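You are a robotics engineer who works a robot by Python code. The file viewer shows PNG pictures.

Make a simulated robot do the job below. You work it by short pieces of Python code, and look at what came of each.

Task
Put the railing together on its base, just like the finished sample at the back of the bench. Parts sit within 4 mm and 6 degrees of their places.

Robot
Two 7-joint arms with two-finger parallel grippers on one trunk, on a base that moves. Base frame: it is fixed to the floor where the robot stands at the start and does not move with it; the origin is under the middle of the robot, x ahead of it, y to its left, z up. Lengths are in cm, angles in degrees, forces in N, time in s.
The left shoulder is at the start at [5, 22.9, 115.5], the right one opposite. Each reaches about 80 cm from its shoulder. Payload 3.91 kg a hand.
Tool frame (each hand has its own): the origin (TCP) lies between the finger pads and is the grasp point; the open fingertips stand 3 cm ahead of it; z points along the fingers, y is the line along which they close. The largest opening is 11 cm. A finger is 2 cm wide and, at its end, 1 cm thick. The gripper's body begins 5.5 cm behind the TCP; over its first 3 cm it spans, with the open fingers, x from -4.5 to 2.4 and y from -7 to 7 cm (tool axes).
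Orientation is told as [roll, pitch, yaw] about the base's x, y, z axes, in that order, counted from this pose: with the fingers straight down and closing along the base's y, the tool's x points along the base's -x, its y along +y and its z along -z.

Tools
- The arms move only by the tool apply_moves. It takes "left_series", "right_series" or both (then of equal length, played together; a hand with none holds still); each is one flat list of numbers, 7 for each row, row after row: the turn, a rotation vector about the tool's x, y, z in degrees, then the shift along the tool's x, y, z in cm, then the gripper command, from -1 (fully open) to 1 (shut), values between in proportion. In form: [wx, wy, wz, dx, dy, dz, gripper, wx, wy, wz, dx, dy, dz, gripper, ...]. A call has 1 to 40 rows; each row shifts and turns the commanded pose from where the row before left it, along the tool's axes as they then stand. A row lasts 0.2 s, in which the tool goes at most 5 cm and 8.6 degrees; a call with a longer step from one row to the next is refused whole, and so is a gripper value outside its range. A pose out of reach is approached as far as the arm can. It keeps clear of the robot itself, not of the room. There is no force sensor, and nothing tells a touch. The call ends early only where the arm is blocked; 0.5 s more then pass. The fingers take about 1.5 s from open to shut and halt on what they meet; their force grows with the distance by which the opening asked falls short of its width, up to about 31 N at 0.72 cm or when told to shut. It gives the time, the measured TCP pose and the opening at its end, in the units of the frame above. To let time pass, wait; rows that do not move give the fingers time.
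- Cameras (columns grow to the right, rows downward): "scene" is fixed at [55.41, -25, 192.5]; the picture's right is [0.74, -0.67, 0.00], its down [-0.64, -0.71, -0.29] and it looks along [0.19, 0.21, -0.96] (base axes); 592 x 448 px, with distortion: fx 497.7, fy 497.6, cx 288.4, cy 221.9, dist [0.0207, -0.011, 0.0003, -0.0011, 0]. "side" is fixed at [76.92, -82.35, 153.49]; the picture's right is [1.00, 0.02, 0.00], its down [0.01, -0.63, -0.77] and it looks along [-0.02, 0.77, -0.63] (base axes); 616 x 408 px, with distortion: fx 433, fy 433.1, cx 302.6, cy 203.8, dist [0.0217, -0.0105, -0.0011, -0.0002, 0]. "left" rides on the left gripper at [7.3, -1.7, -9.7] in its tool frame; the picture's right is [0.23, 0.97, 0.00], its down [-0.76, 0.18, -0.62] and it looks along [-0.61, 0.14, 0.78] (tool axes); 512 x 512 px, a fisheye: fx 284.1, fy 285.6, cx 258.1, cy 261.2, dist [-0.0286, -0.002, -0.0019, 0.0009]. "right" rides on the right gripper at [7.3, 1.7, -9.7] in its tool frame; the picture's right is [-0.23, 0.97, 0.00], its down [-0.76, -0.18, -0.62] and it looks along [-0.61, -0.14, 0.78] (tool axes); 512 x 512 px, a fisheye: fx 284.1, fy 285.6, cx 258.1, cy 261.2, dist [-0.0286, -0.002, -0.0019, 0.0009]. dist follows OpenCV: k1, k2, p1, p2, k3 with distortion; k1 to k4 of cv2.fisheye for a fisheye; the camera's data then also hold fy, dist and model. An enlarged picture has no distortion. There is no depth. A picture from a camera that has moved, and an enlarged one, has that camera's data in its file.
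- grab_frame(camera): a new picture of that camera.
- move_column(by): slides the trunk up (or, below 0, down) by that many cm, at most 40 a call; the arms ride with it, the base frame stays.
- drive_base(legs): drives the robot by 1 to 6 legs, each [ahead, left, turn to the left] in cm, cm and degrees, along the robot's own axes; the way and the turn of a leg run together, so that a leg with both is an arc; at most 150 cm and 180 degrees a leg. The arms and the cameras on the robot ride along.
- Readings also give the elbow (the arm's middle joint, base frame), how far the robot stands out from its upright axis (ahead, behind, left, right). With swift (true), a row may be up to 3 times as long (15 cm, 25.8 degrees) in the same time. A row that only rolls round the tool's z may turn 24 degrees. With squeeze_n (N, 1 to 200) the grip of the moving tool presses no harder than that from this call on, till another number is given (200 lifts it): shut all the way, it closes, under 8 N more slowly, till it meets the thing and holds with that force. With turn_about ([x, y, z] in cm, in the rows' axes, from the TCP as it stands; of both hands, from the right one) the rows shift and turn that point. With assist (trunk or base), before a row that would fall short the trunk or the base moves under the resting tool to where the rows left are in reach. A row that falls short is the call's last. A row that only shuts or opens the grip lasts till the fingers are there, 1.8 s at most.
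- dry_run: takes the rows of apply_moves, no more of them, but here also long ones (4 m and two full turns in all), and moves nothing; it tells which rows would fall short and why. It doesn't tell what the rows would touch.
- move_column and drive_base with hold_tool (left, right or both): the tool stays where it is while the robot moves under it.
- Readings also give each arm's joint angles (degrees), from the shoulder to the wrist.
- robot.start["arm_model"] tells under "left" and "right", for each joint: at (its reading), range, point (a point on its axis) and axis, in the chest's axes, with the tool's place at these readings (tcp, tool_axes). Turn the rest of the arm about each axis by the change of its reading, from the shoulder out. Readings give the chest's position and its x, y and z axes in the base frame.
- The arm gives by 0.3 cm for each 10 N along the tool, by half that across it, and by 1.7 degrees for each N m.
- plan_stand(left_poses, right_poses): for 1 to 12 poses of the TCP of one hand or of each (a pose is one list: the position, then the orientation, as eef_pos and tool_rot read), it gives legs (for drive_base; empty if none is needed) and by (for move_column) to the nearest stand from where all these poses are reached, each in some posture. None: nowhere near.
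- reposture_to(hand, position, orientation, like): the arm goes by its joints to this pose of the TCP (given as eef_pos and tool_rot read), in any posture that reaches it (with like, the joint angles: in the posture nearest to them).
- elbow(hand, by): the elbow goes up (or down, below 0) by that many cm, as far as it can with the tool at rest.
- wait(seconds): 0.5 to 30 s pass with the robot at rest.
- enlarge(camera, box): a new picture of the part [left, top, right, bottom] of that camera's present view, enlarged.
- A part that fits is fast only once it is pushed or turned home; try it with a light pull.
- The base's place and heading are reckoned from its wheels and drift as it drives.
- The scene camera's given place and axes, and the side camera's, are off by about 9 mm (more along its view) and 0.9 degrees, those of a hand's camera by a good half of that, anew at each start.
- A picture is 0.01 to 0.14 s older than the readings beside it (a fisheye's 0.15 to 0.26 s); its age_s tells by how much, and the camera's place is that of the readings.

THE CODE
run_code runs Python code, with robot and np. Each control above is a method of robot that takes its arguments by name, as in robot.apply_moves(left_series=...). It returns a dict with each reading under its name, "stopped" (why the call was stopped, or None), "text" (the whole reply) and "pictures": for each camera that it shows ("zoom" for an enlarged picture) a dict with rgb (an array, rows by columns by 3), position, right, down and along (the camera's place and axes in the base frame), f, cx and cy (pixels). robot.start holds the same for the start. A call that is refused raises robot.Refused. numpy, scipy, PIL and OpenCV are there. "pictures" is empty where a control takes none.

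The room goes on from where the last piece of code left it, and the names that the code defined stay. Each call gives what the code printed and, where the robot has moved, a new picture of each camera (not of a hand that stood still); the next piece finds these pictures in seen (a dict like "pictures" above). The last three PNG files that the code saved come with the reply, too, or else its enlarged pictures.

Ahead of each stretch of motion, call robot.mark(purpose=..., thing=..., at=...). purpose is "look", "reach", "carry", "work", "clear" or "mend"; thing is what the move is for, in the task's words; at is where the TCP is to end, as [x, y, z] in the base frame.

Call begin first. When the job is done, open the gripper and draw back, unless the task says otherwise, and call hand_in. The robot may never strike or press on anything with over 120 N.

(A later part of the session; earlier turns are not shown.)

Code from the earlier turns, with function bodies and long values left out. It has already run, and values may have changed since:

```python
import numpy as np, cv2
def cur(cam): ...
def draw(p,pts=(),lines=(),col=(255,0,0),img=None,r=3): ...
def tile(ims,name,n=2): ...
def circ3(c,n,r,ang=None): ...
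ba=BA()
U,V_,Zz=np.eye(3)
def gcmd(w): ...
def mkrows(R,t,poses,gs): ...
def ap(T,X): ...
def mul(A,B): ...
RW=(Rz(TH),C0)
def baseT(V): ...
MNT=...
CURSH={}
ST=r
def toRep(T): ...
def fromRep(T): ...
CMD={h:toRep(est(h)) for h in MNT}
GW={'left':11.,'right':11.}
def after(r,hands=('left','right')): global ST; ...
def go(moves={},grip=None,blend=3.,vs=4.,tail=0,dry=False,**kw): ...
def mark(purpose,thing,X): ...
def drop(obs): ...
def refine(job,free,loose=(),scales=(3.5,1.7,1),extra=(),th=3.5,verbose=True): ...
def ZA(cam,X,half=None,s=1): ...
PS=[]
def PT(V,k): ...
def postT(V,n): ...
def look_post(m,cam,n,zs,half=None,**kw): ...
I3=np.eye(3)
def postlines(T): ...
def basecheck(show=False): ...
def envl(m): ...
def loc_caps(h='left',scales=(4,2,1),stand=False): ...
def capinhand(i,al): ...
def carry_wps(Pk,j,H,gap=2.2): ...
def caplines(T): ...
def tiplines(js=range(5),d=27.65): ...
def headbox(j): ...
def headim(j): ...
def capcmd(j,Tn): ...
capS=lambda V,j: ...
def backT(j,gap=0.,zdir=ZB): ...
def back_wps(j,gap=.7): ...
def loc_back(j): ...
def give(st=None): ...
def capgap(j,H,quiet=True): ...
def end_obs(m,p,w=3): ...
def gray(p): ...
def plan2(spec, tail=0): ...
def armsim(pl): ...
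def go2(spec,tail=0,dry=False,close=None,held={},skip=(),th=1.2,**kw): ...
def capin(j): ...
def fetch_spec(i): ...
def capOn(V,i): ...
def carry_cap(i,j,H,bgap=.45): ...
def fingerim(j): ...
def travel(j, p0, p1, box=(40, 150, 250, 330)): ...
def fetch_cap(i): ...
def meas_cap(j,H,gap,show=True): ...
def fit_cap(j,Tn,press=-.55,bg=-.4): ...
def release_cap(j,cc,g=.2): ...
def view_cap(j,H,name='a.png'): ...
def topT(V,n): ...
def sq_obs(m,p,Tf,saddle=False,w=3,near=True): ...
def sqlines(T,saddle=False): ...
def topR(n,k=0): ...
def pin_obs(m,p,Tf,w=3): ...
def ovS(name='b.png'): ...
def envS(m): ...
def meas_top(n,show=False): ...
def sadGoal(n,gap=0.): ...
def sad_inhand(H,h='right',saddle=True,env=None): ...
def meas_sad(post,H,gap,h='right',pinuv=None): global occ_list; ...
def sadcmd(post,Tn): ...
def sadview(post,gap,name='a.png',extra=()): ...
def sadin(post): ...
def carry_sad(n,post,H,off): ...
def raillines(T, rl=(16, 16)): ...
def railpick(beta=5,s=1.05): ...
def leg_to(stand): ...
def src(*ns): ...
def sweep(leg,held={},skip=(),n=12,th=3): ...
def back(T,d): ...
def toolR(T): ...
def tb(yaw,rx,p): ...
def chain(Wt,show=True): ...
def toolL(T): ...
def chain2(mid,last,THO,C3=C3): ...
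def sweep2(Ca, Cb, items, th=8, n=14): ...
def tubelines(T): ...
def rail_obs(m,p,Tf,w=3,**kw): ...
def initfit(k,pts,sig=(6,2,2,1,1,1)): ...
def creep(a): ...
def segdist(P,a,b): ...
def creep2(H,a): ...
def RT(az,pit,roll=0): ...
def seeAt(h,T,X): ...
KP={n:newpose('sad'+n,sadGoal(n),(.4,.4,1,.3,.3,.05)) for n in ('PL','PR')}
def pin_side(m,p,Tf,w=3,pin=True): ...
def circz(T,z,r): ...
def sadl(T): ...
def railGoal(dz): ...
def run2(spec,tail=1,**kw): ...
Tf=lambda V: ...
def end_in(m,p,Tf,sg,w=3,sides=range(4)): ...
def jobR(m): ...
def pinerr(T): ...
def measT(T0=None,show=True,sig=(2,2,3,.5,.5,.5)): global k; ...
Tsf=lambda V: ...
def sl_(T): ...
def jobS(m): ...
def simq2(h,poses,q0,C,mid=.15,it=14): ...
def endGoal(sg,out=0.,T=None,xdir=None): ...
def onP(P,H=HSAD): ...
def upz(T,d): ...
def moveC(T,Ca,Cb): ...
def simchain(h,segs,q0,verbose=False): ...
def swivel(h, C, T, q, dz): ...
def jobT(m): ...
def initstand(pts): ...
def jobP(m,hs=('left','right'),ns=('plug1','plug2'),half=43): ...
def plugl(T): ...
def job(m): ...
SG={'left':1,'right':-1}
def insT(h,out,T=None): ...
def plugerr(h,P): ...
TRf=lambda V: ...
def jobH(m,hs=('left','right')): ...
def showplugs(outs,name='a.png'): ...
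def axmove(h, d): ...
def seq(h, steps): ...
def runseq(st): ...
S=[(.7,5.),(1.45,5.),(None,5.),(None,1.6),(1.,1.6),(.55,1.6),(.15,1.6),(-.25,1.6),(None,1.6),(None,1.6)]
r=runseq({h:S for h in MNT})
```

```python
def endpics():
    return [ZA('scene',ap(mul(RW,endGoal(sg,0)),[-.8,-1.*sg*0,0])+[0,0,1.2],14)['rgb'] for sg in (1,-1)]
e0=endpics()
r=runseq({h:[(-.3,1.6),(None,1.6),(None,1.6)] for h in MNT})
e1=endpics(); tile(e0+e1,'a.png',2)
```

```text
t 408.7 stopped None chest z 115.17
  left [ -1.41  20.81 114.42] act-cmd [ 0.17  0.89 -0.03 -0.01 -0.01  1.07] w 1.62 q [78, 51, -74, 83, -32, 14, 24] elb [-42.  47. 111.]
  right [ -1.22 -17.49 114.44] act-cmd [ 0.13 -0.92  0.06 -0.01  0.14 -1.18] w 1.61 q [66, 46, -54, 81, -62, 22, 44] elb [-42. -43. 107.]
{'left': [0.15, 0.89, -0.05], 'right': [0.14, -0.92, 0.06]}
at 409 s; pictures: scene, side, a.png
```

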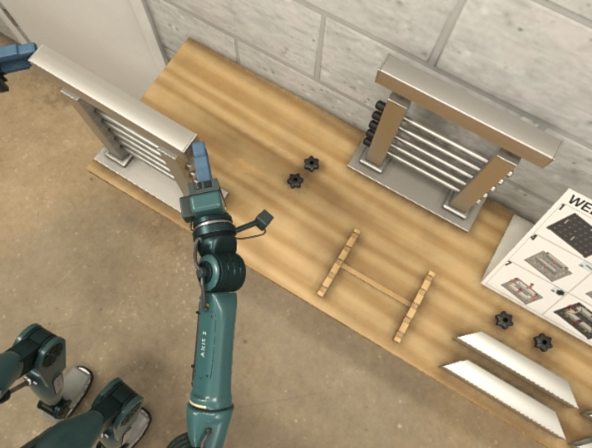

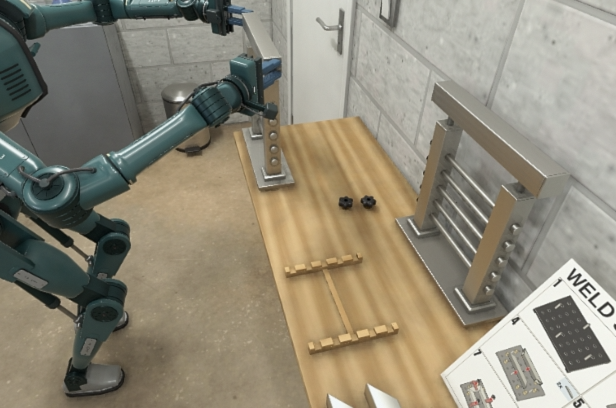

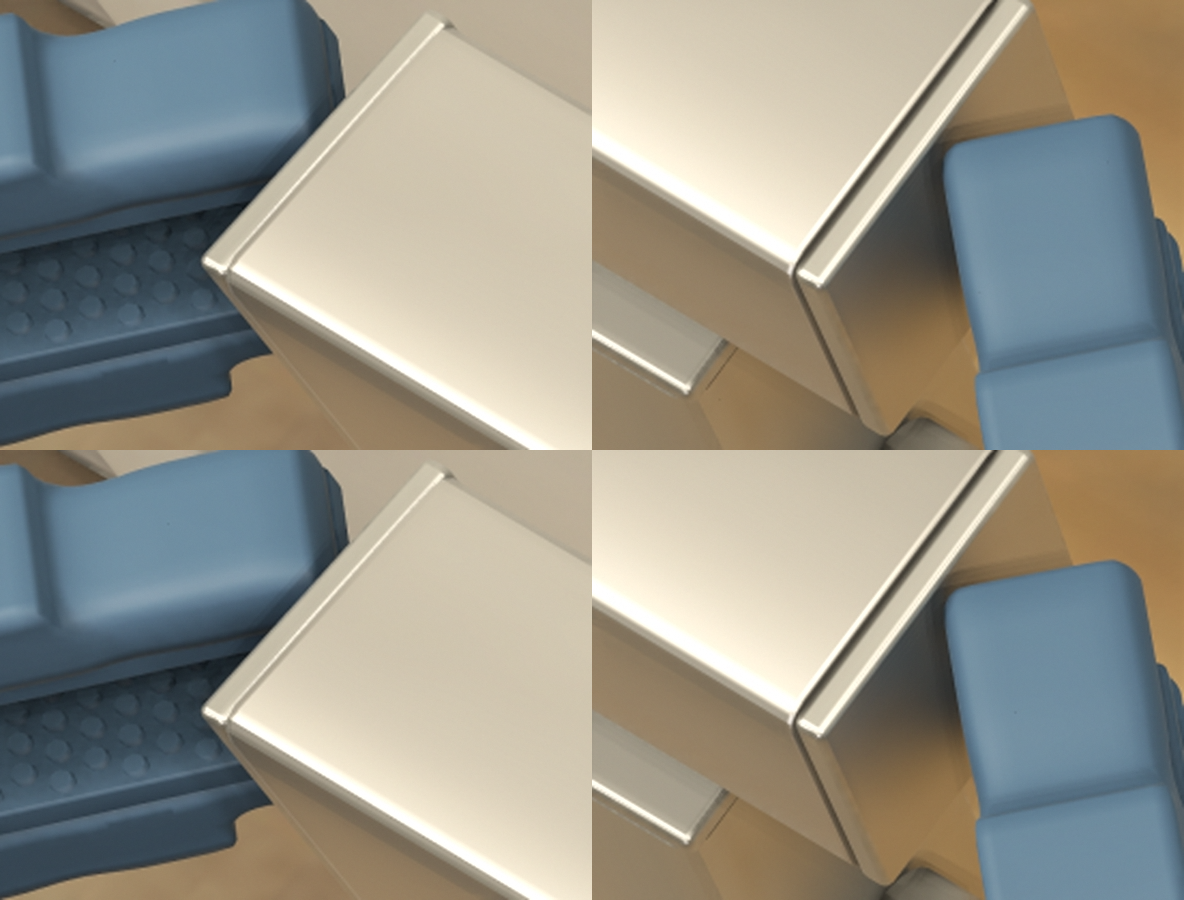

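```python
spec={}
for h in MNT:
    A=axmove(h,3.2); Bk=(A[0],A[1]+[-15,4*SG[h],-3])
    spec[h]=dict(w=[axmove(h,1.2)+(.7,),A+(1.6,),Bk+(3.2,)],blend=1.5,grip=[(4,9.)])
mark('clear','end plugs',spec['right']['w'][-1][1])
r=go2(spec,tail=2,th=-1)
e2=endpics(); tile(e1+e2,'a.png',2)
```

```text
left N 12 close: {} | ik err 0.0 margin 29 q [43, 79, -46, 115, -13, 12, 5] elbow [-57.  55. 111.]
right N 12 close: {} | ik err 0.0 margin 31 q [31, 73, -29, 113, -41, 17, 30] elbow [-56. -51. 107.]
arm-arm min 31.6 at row 0 of 12
t 411.2 stopped None chest z 115.17
  left [-16.61  27.11 111.43] act-cmd [-0.   -0.   -0.02 -0.15 -0.05 -0.02] w 9.0 q [42, 79, -45, 114, -12, 12, 3] elb [-57.  55. 111.]
  right [-16.33 -23.81 111.42] act-cmd [-0.01 -0.03  0.04  0.1   0.08 -0.1 ] w 8.97 q [31, 73, -29, 113, -41, 16, 29] elb [-56. -51. 107.]
at 411 s; pictures: scene, right, left, side, a.png
```

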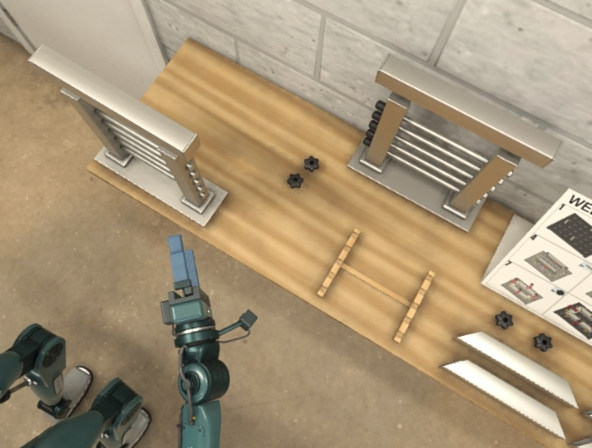

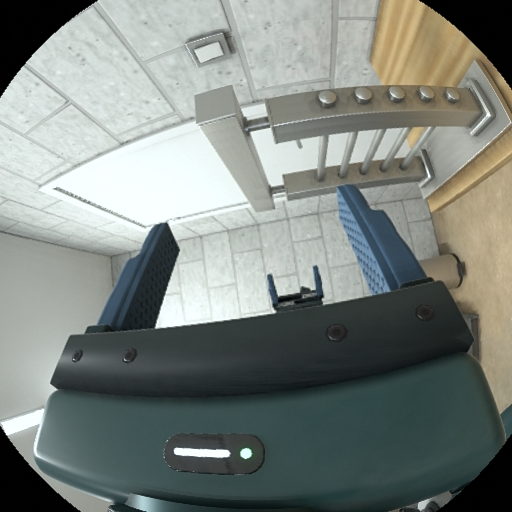

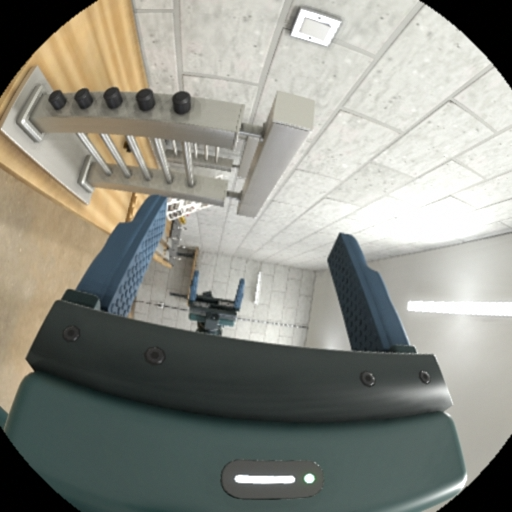

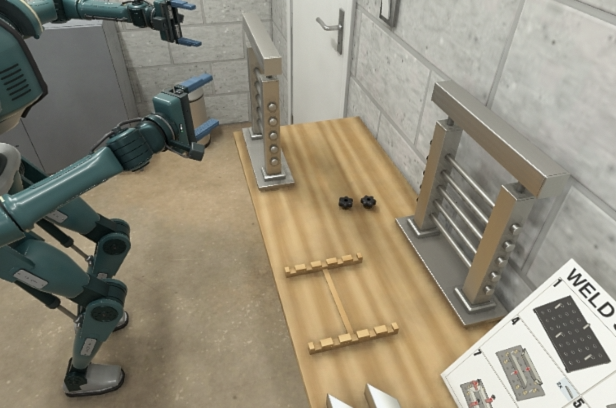

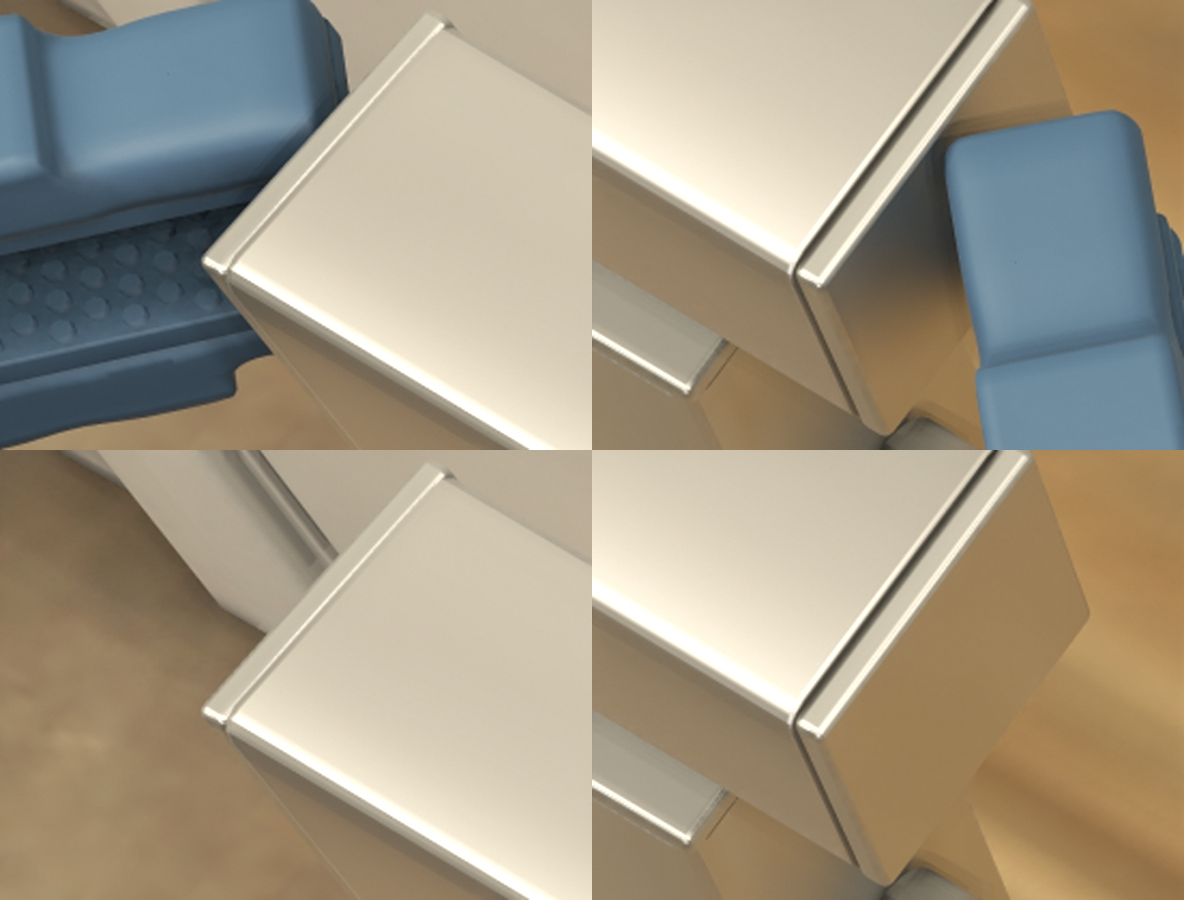

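```python
ims=[]
for h,n in (('left','PL'),('right','PR')):
    for z,hf in ((31,60),(19,50),(9,45),(1.5,43)):
        ims.append(ZA(h,ap(postT(ba.v,n),[0,2*SG[h],z]),hf)['rgb'])
tile([cv2.resize(i,(470,470),interpolation=cv2.INTER_AREA) for i in ims],'a.png',4)
Sx=mul(RW,(I3,np.array([31.4,-50.3,99.]))); Mx=ap(baseT(ba.v),[0,0,19])
tile([ZA('scene',Mx,105)['rgb'],ZA('scene',Sx[1],115)['rgb'],ZA('side',Mx,105)['rgb'],ZA('side',Sx[1],135)['rgb']],'b.png',2)
a0=robot.start['pictures']['scene']['rgb']; a1=cur('scene')['rgb']; s0=robot.start['pictures']['side']['rgb']; s1=cur('side')['rgb']
tile([cv2.resize(x,None,fx=1.5,fy=1.5) for x in (cv2.addWeighted(a0,.5,a1,.5,0),cv2.absdiff(a0,a1)*2,cv2.addWeighted(s0,.5,s1,.5,0),cv2.absdiff(s0,s1)*2)],'c.png',2)
basecheck()
RAILT2=measT(railGoal(0),show=False)
```

```text
base moved [-0.07  0.05  0.09] n 19
n 23 ([[0.03, 0.03, 0.03], [0.05, -0.03, 0.01]], array([ 0.04, -0.39,  0.05]))
at 411 s; pictures: a.png, b.png, c.png
```

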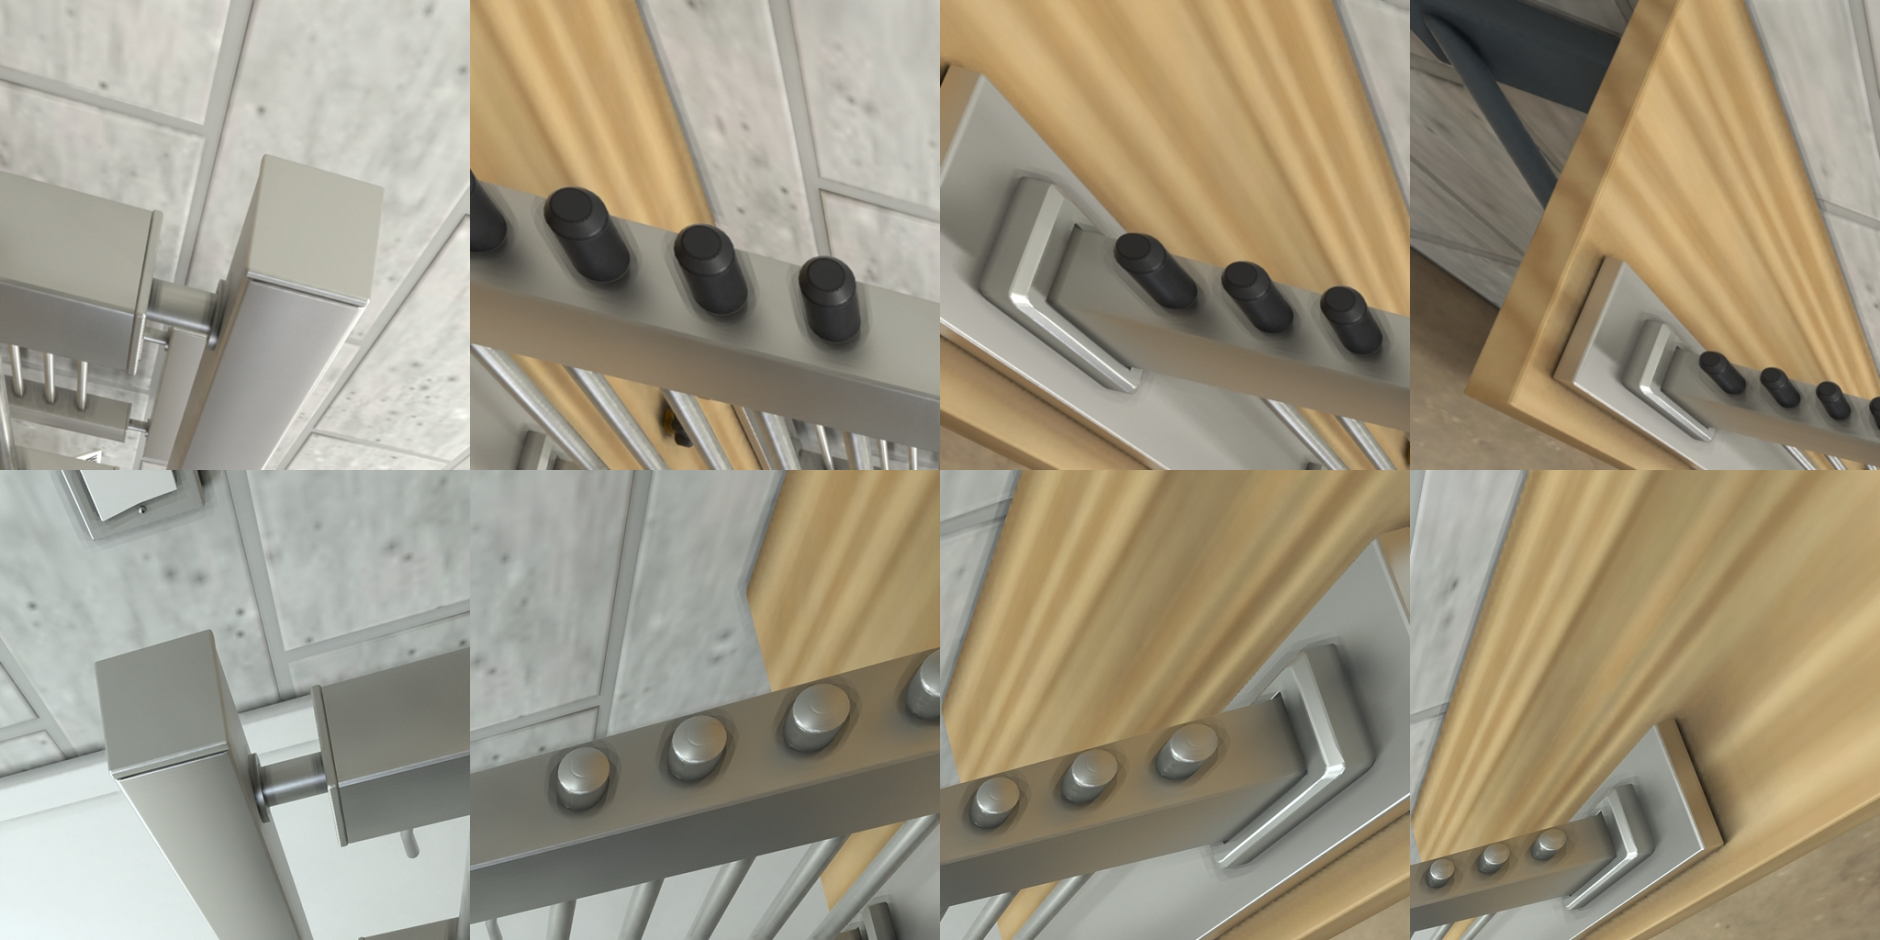

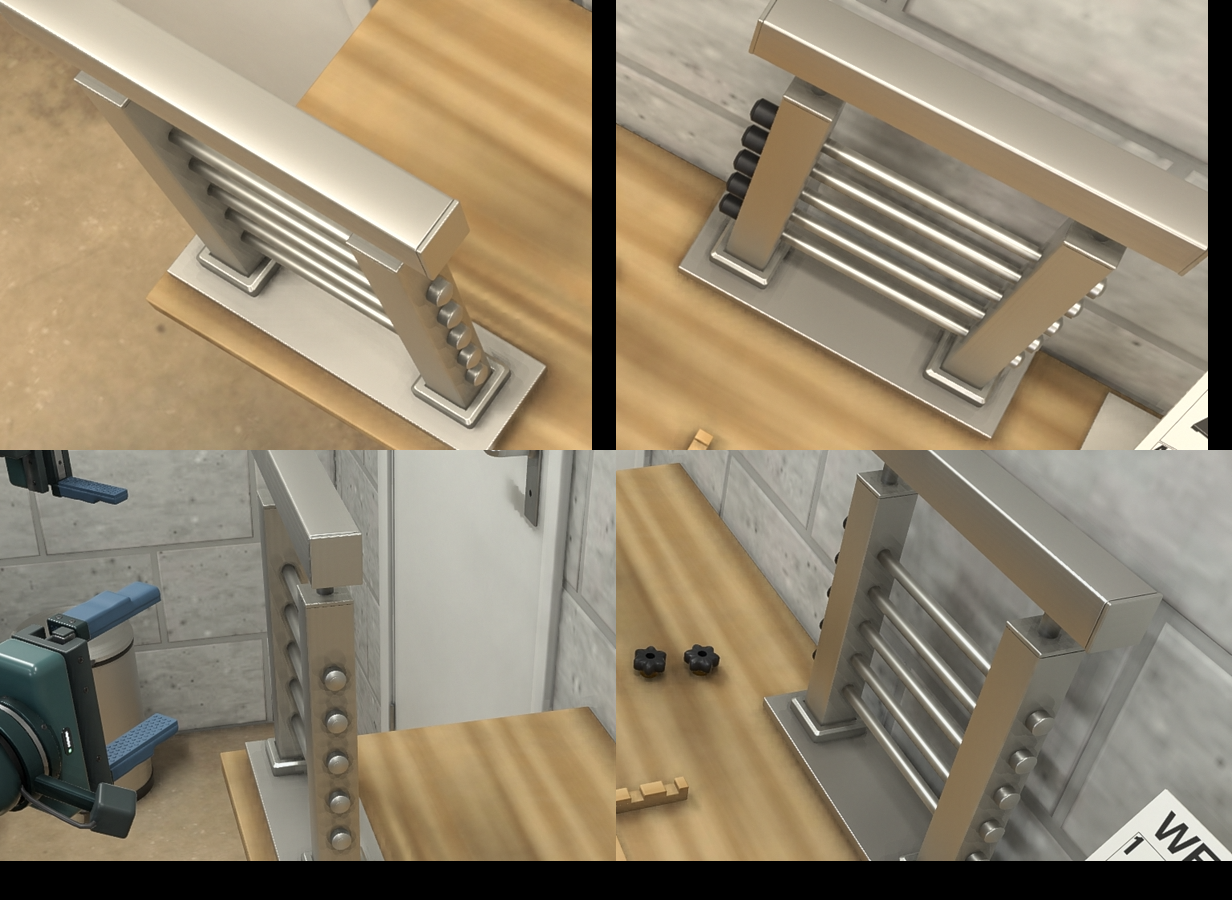

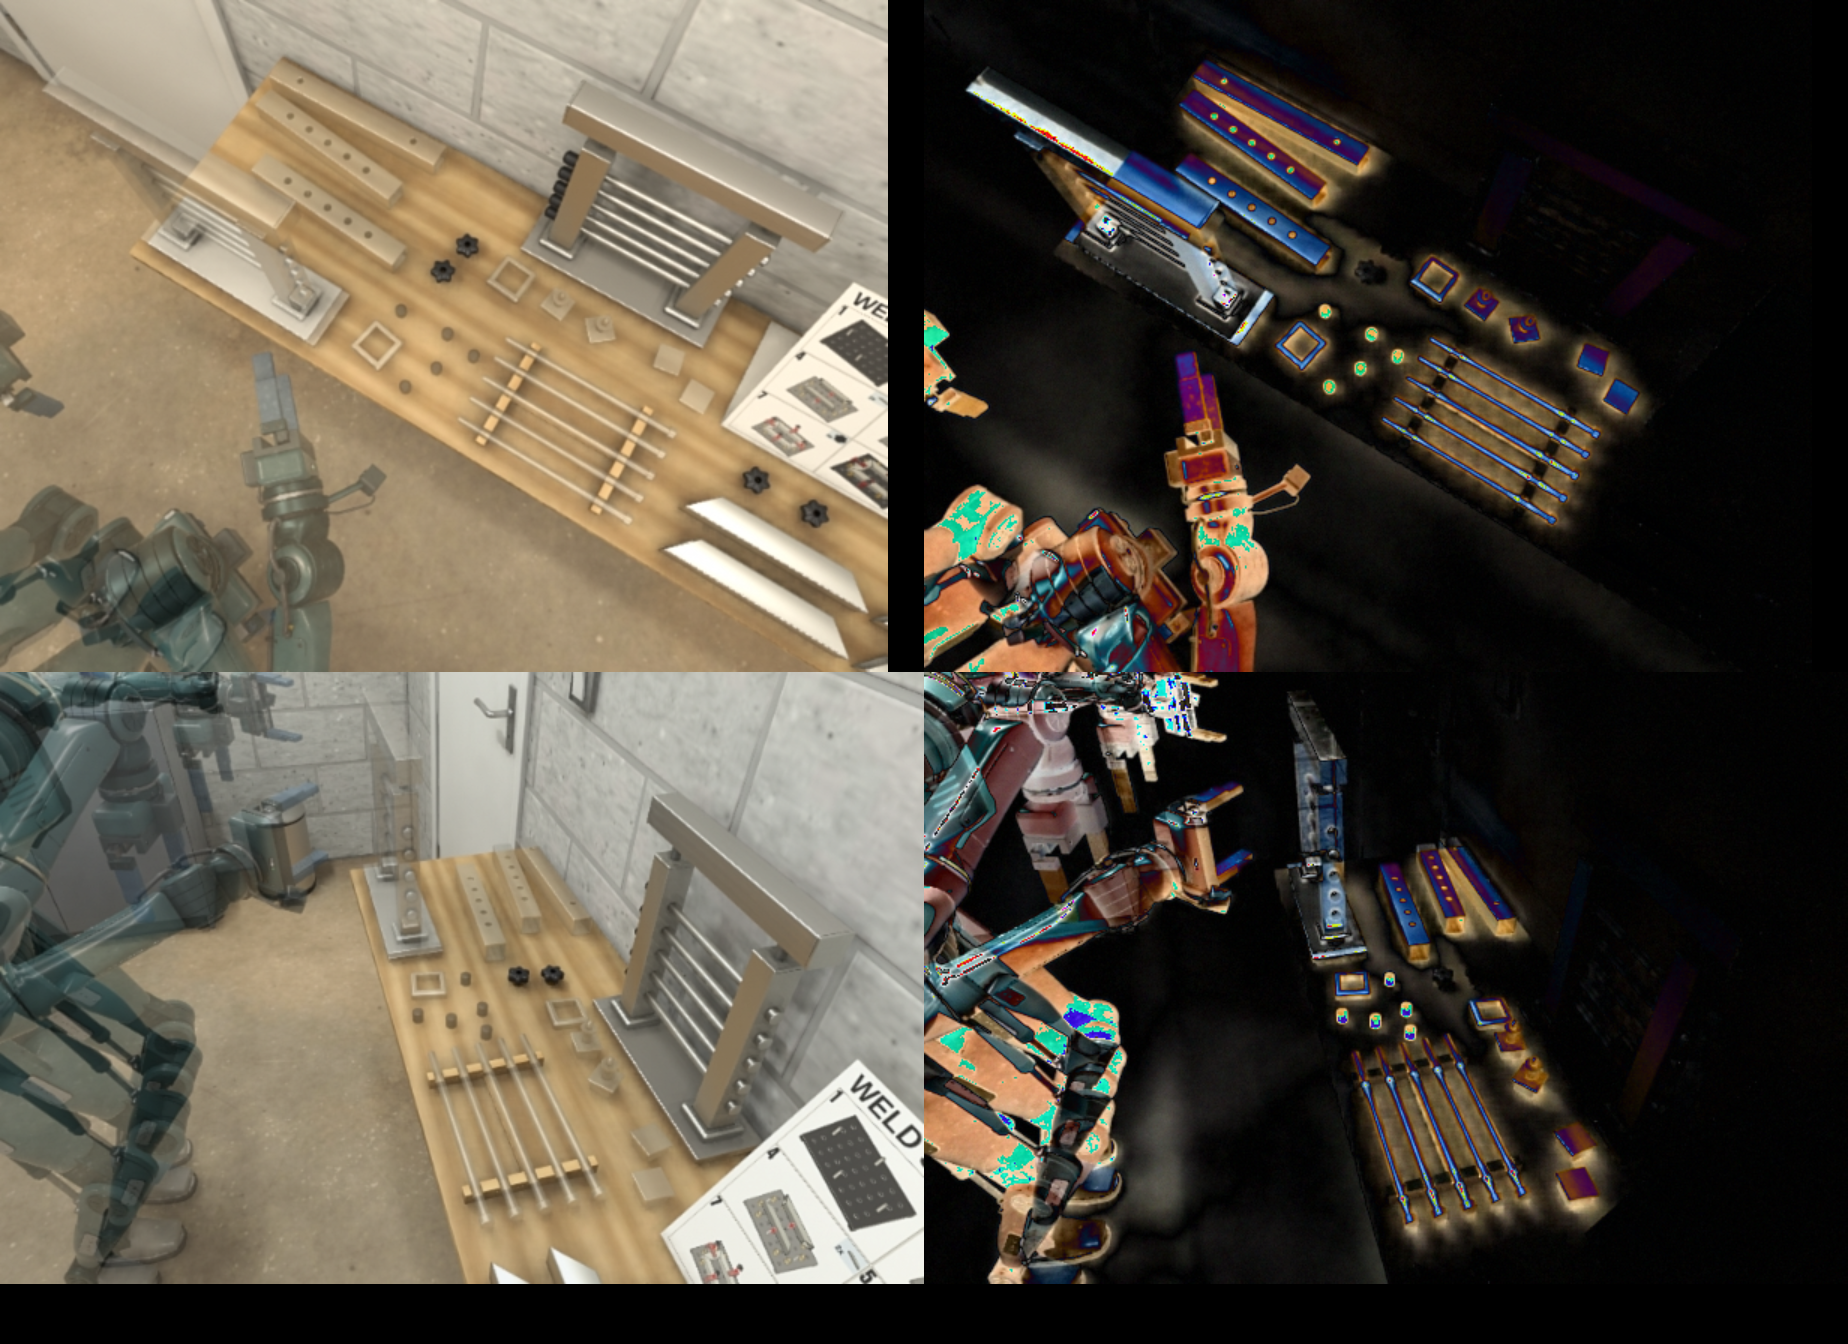

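```python
sl,sr=CURSH['left'],CURSH['right']
def job(m):
    PS[:]=[]
    for h,n in (('left','PL'),('right','PR')):
        for nn in ('PL','PR'):
            PS.extend(look_post(m,h,nn,[21],half=60,holes=(),ends=(1,),zr=(.45,.95)))
        p=ZA(h,ap(TRf(ba.v),[0,-SG[h]*10,0]),60); PS.append(p); rail_obs(m,p,TRf,holes=(),ends=(),zr=(.05,.95))
m=refine(job,[sl,sr],scales=(3,1.7,1)); drop(m.new)
ims=[]
for h,n in (('left','PL'),('right','PR')):
    T=postT(ba.v,n); ax=V_*SG[h]; Lc=[]
    for j in range(5):
        z=6+4*j
        if h=='left': Lc+=[ap(T,circ3([0,2,z],V_,.93)),ap(T,circ3([0,2+2.117+.05,z],V_,.573))]
        else: Lc+=[ap(T,circ3([0,-2,z],V_,.93)),ap(T,circ3([0,-2-.55,z],V_,.93))]
    Lc+=plugl(mul(RW,endGoal(SG[h],0)))[:1]+sqlines(PT(ba.v,KP[n]))[:1]
    for z,hf in ((31,55),(19,45),(9,43)):
        ims.append(draw(ZA(h,ap(T,[0,(6 if z>30 else 2.5)*SG[h],z+(1 if z>30 else 0)]),hf),lines=Lc))
tile(ims,'a.png',3); print(ST['left_gripper_width'],ST['right_gripper_width'])
```

```text
cost 47.3 n 46 it 1
dropped ['sil1']
9.0 8.97
at 411 s; pictures: a.png
```

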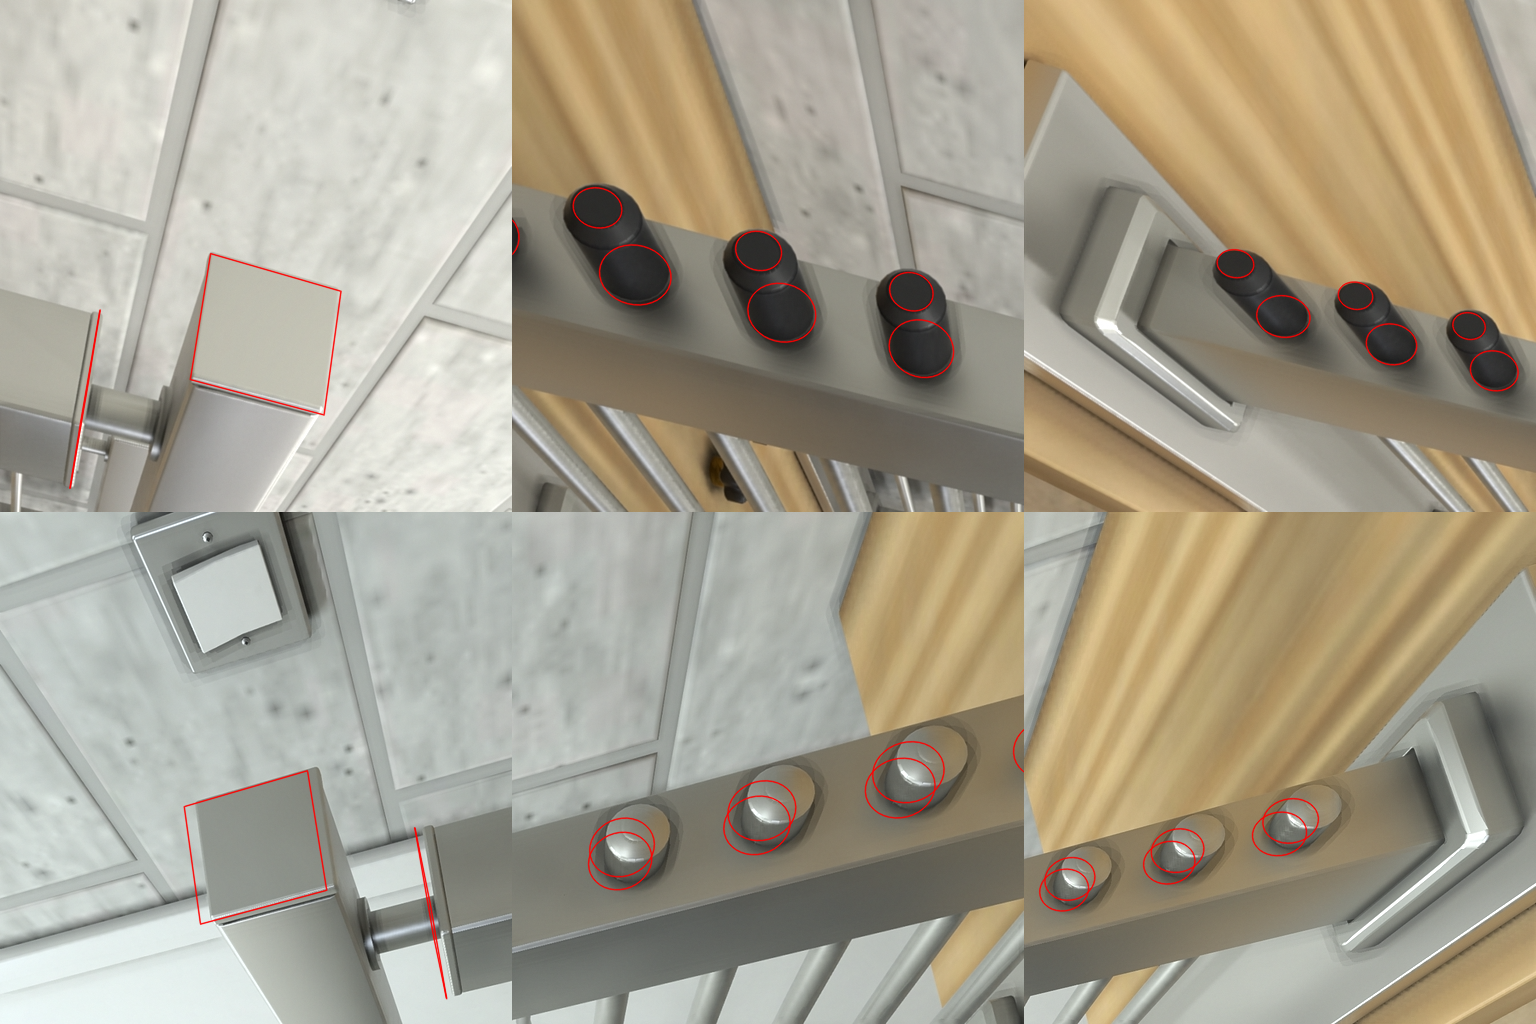

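```python
def headl(T): 
    L=[]
    for j in range(5): L+=[ap(T,circ3([0,-2,6+4*j],V_,.93)),ap(T,circ3([0,-2-.6,6+4*j],V_,.93))]
    return L+postlines(T)[:5]
TP=postT(ba.v,'PR'); TS=mul(PT(ba.v,'SL_60'),(I3,np.array([0,-22.,0])))
ims=[]
for T in (TP,TS):
    ims.append(draw(ZA('scene',ap(T,[0,-2.5,14]),36),lines=headl(T)))
    for z in (19,9): ims.append(draw(ZA('side',ap(T,[0,-2.5,z]),30 if T is TP else 42),lines=headl(T)))
tile(ims,'a.png',3)
```

```text
at 411 s; pictures: a.png
```

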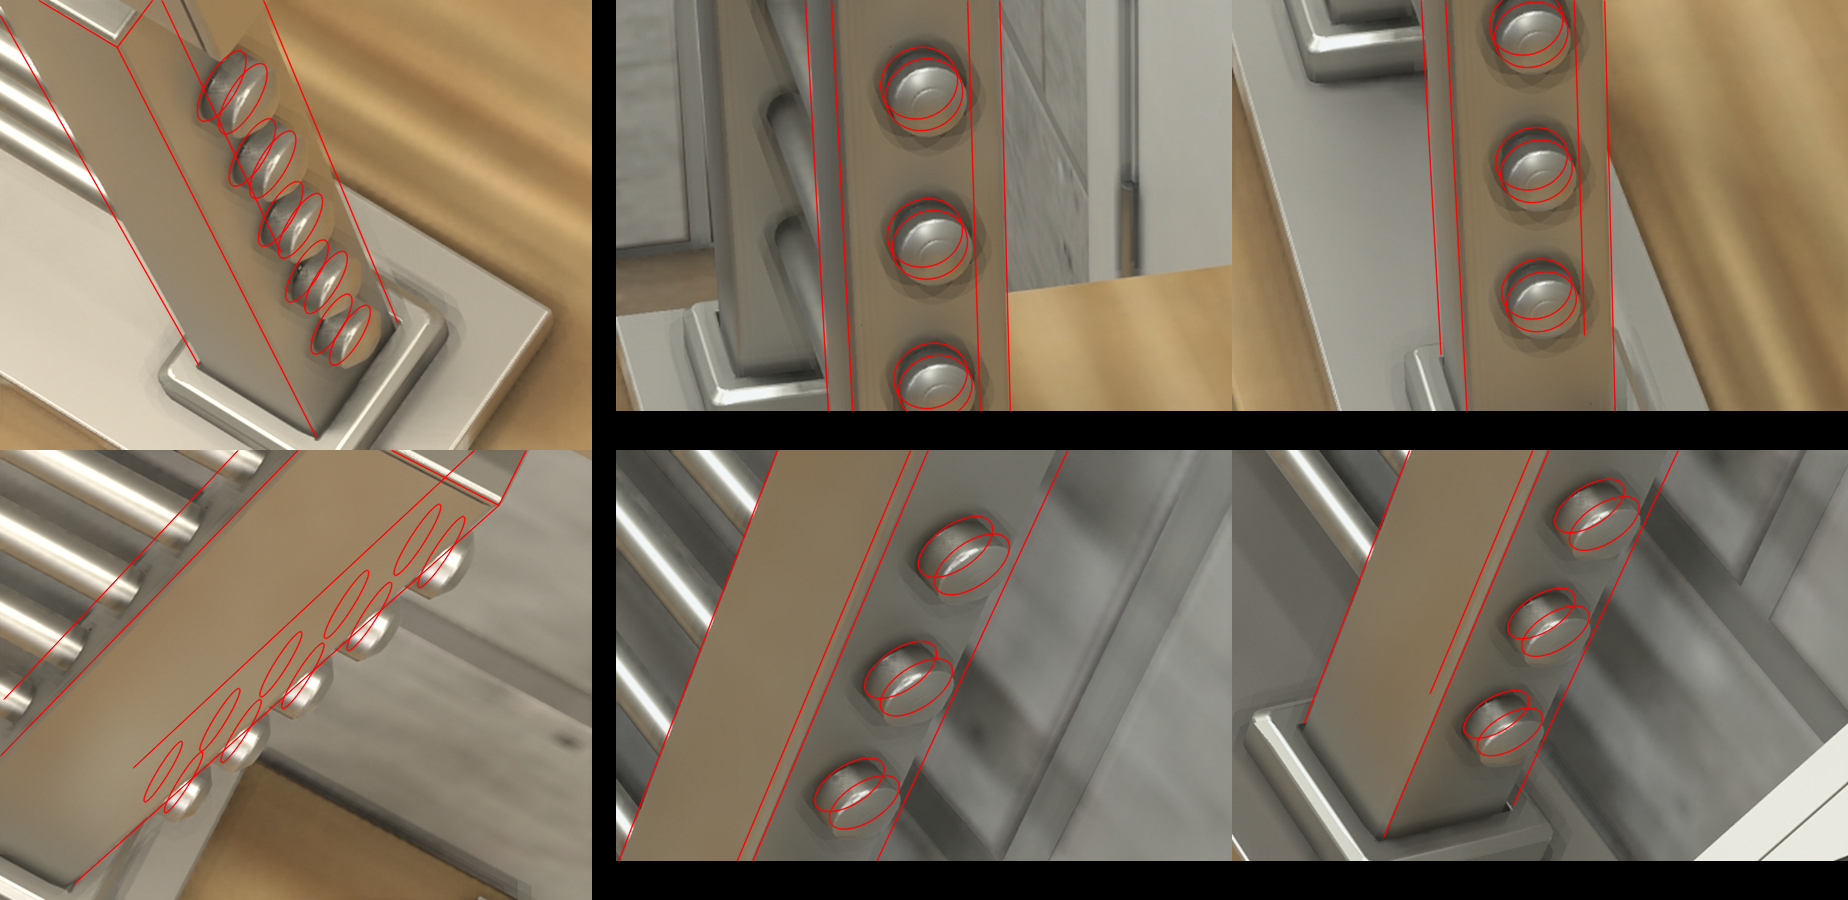

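Request:
hand_in()

```text
Handed in.
```

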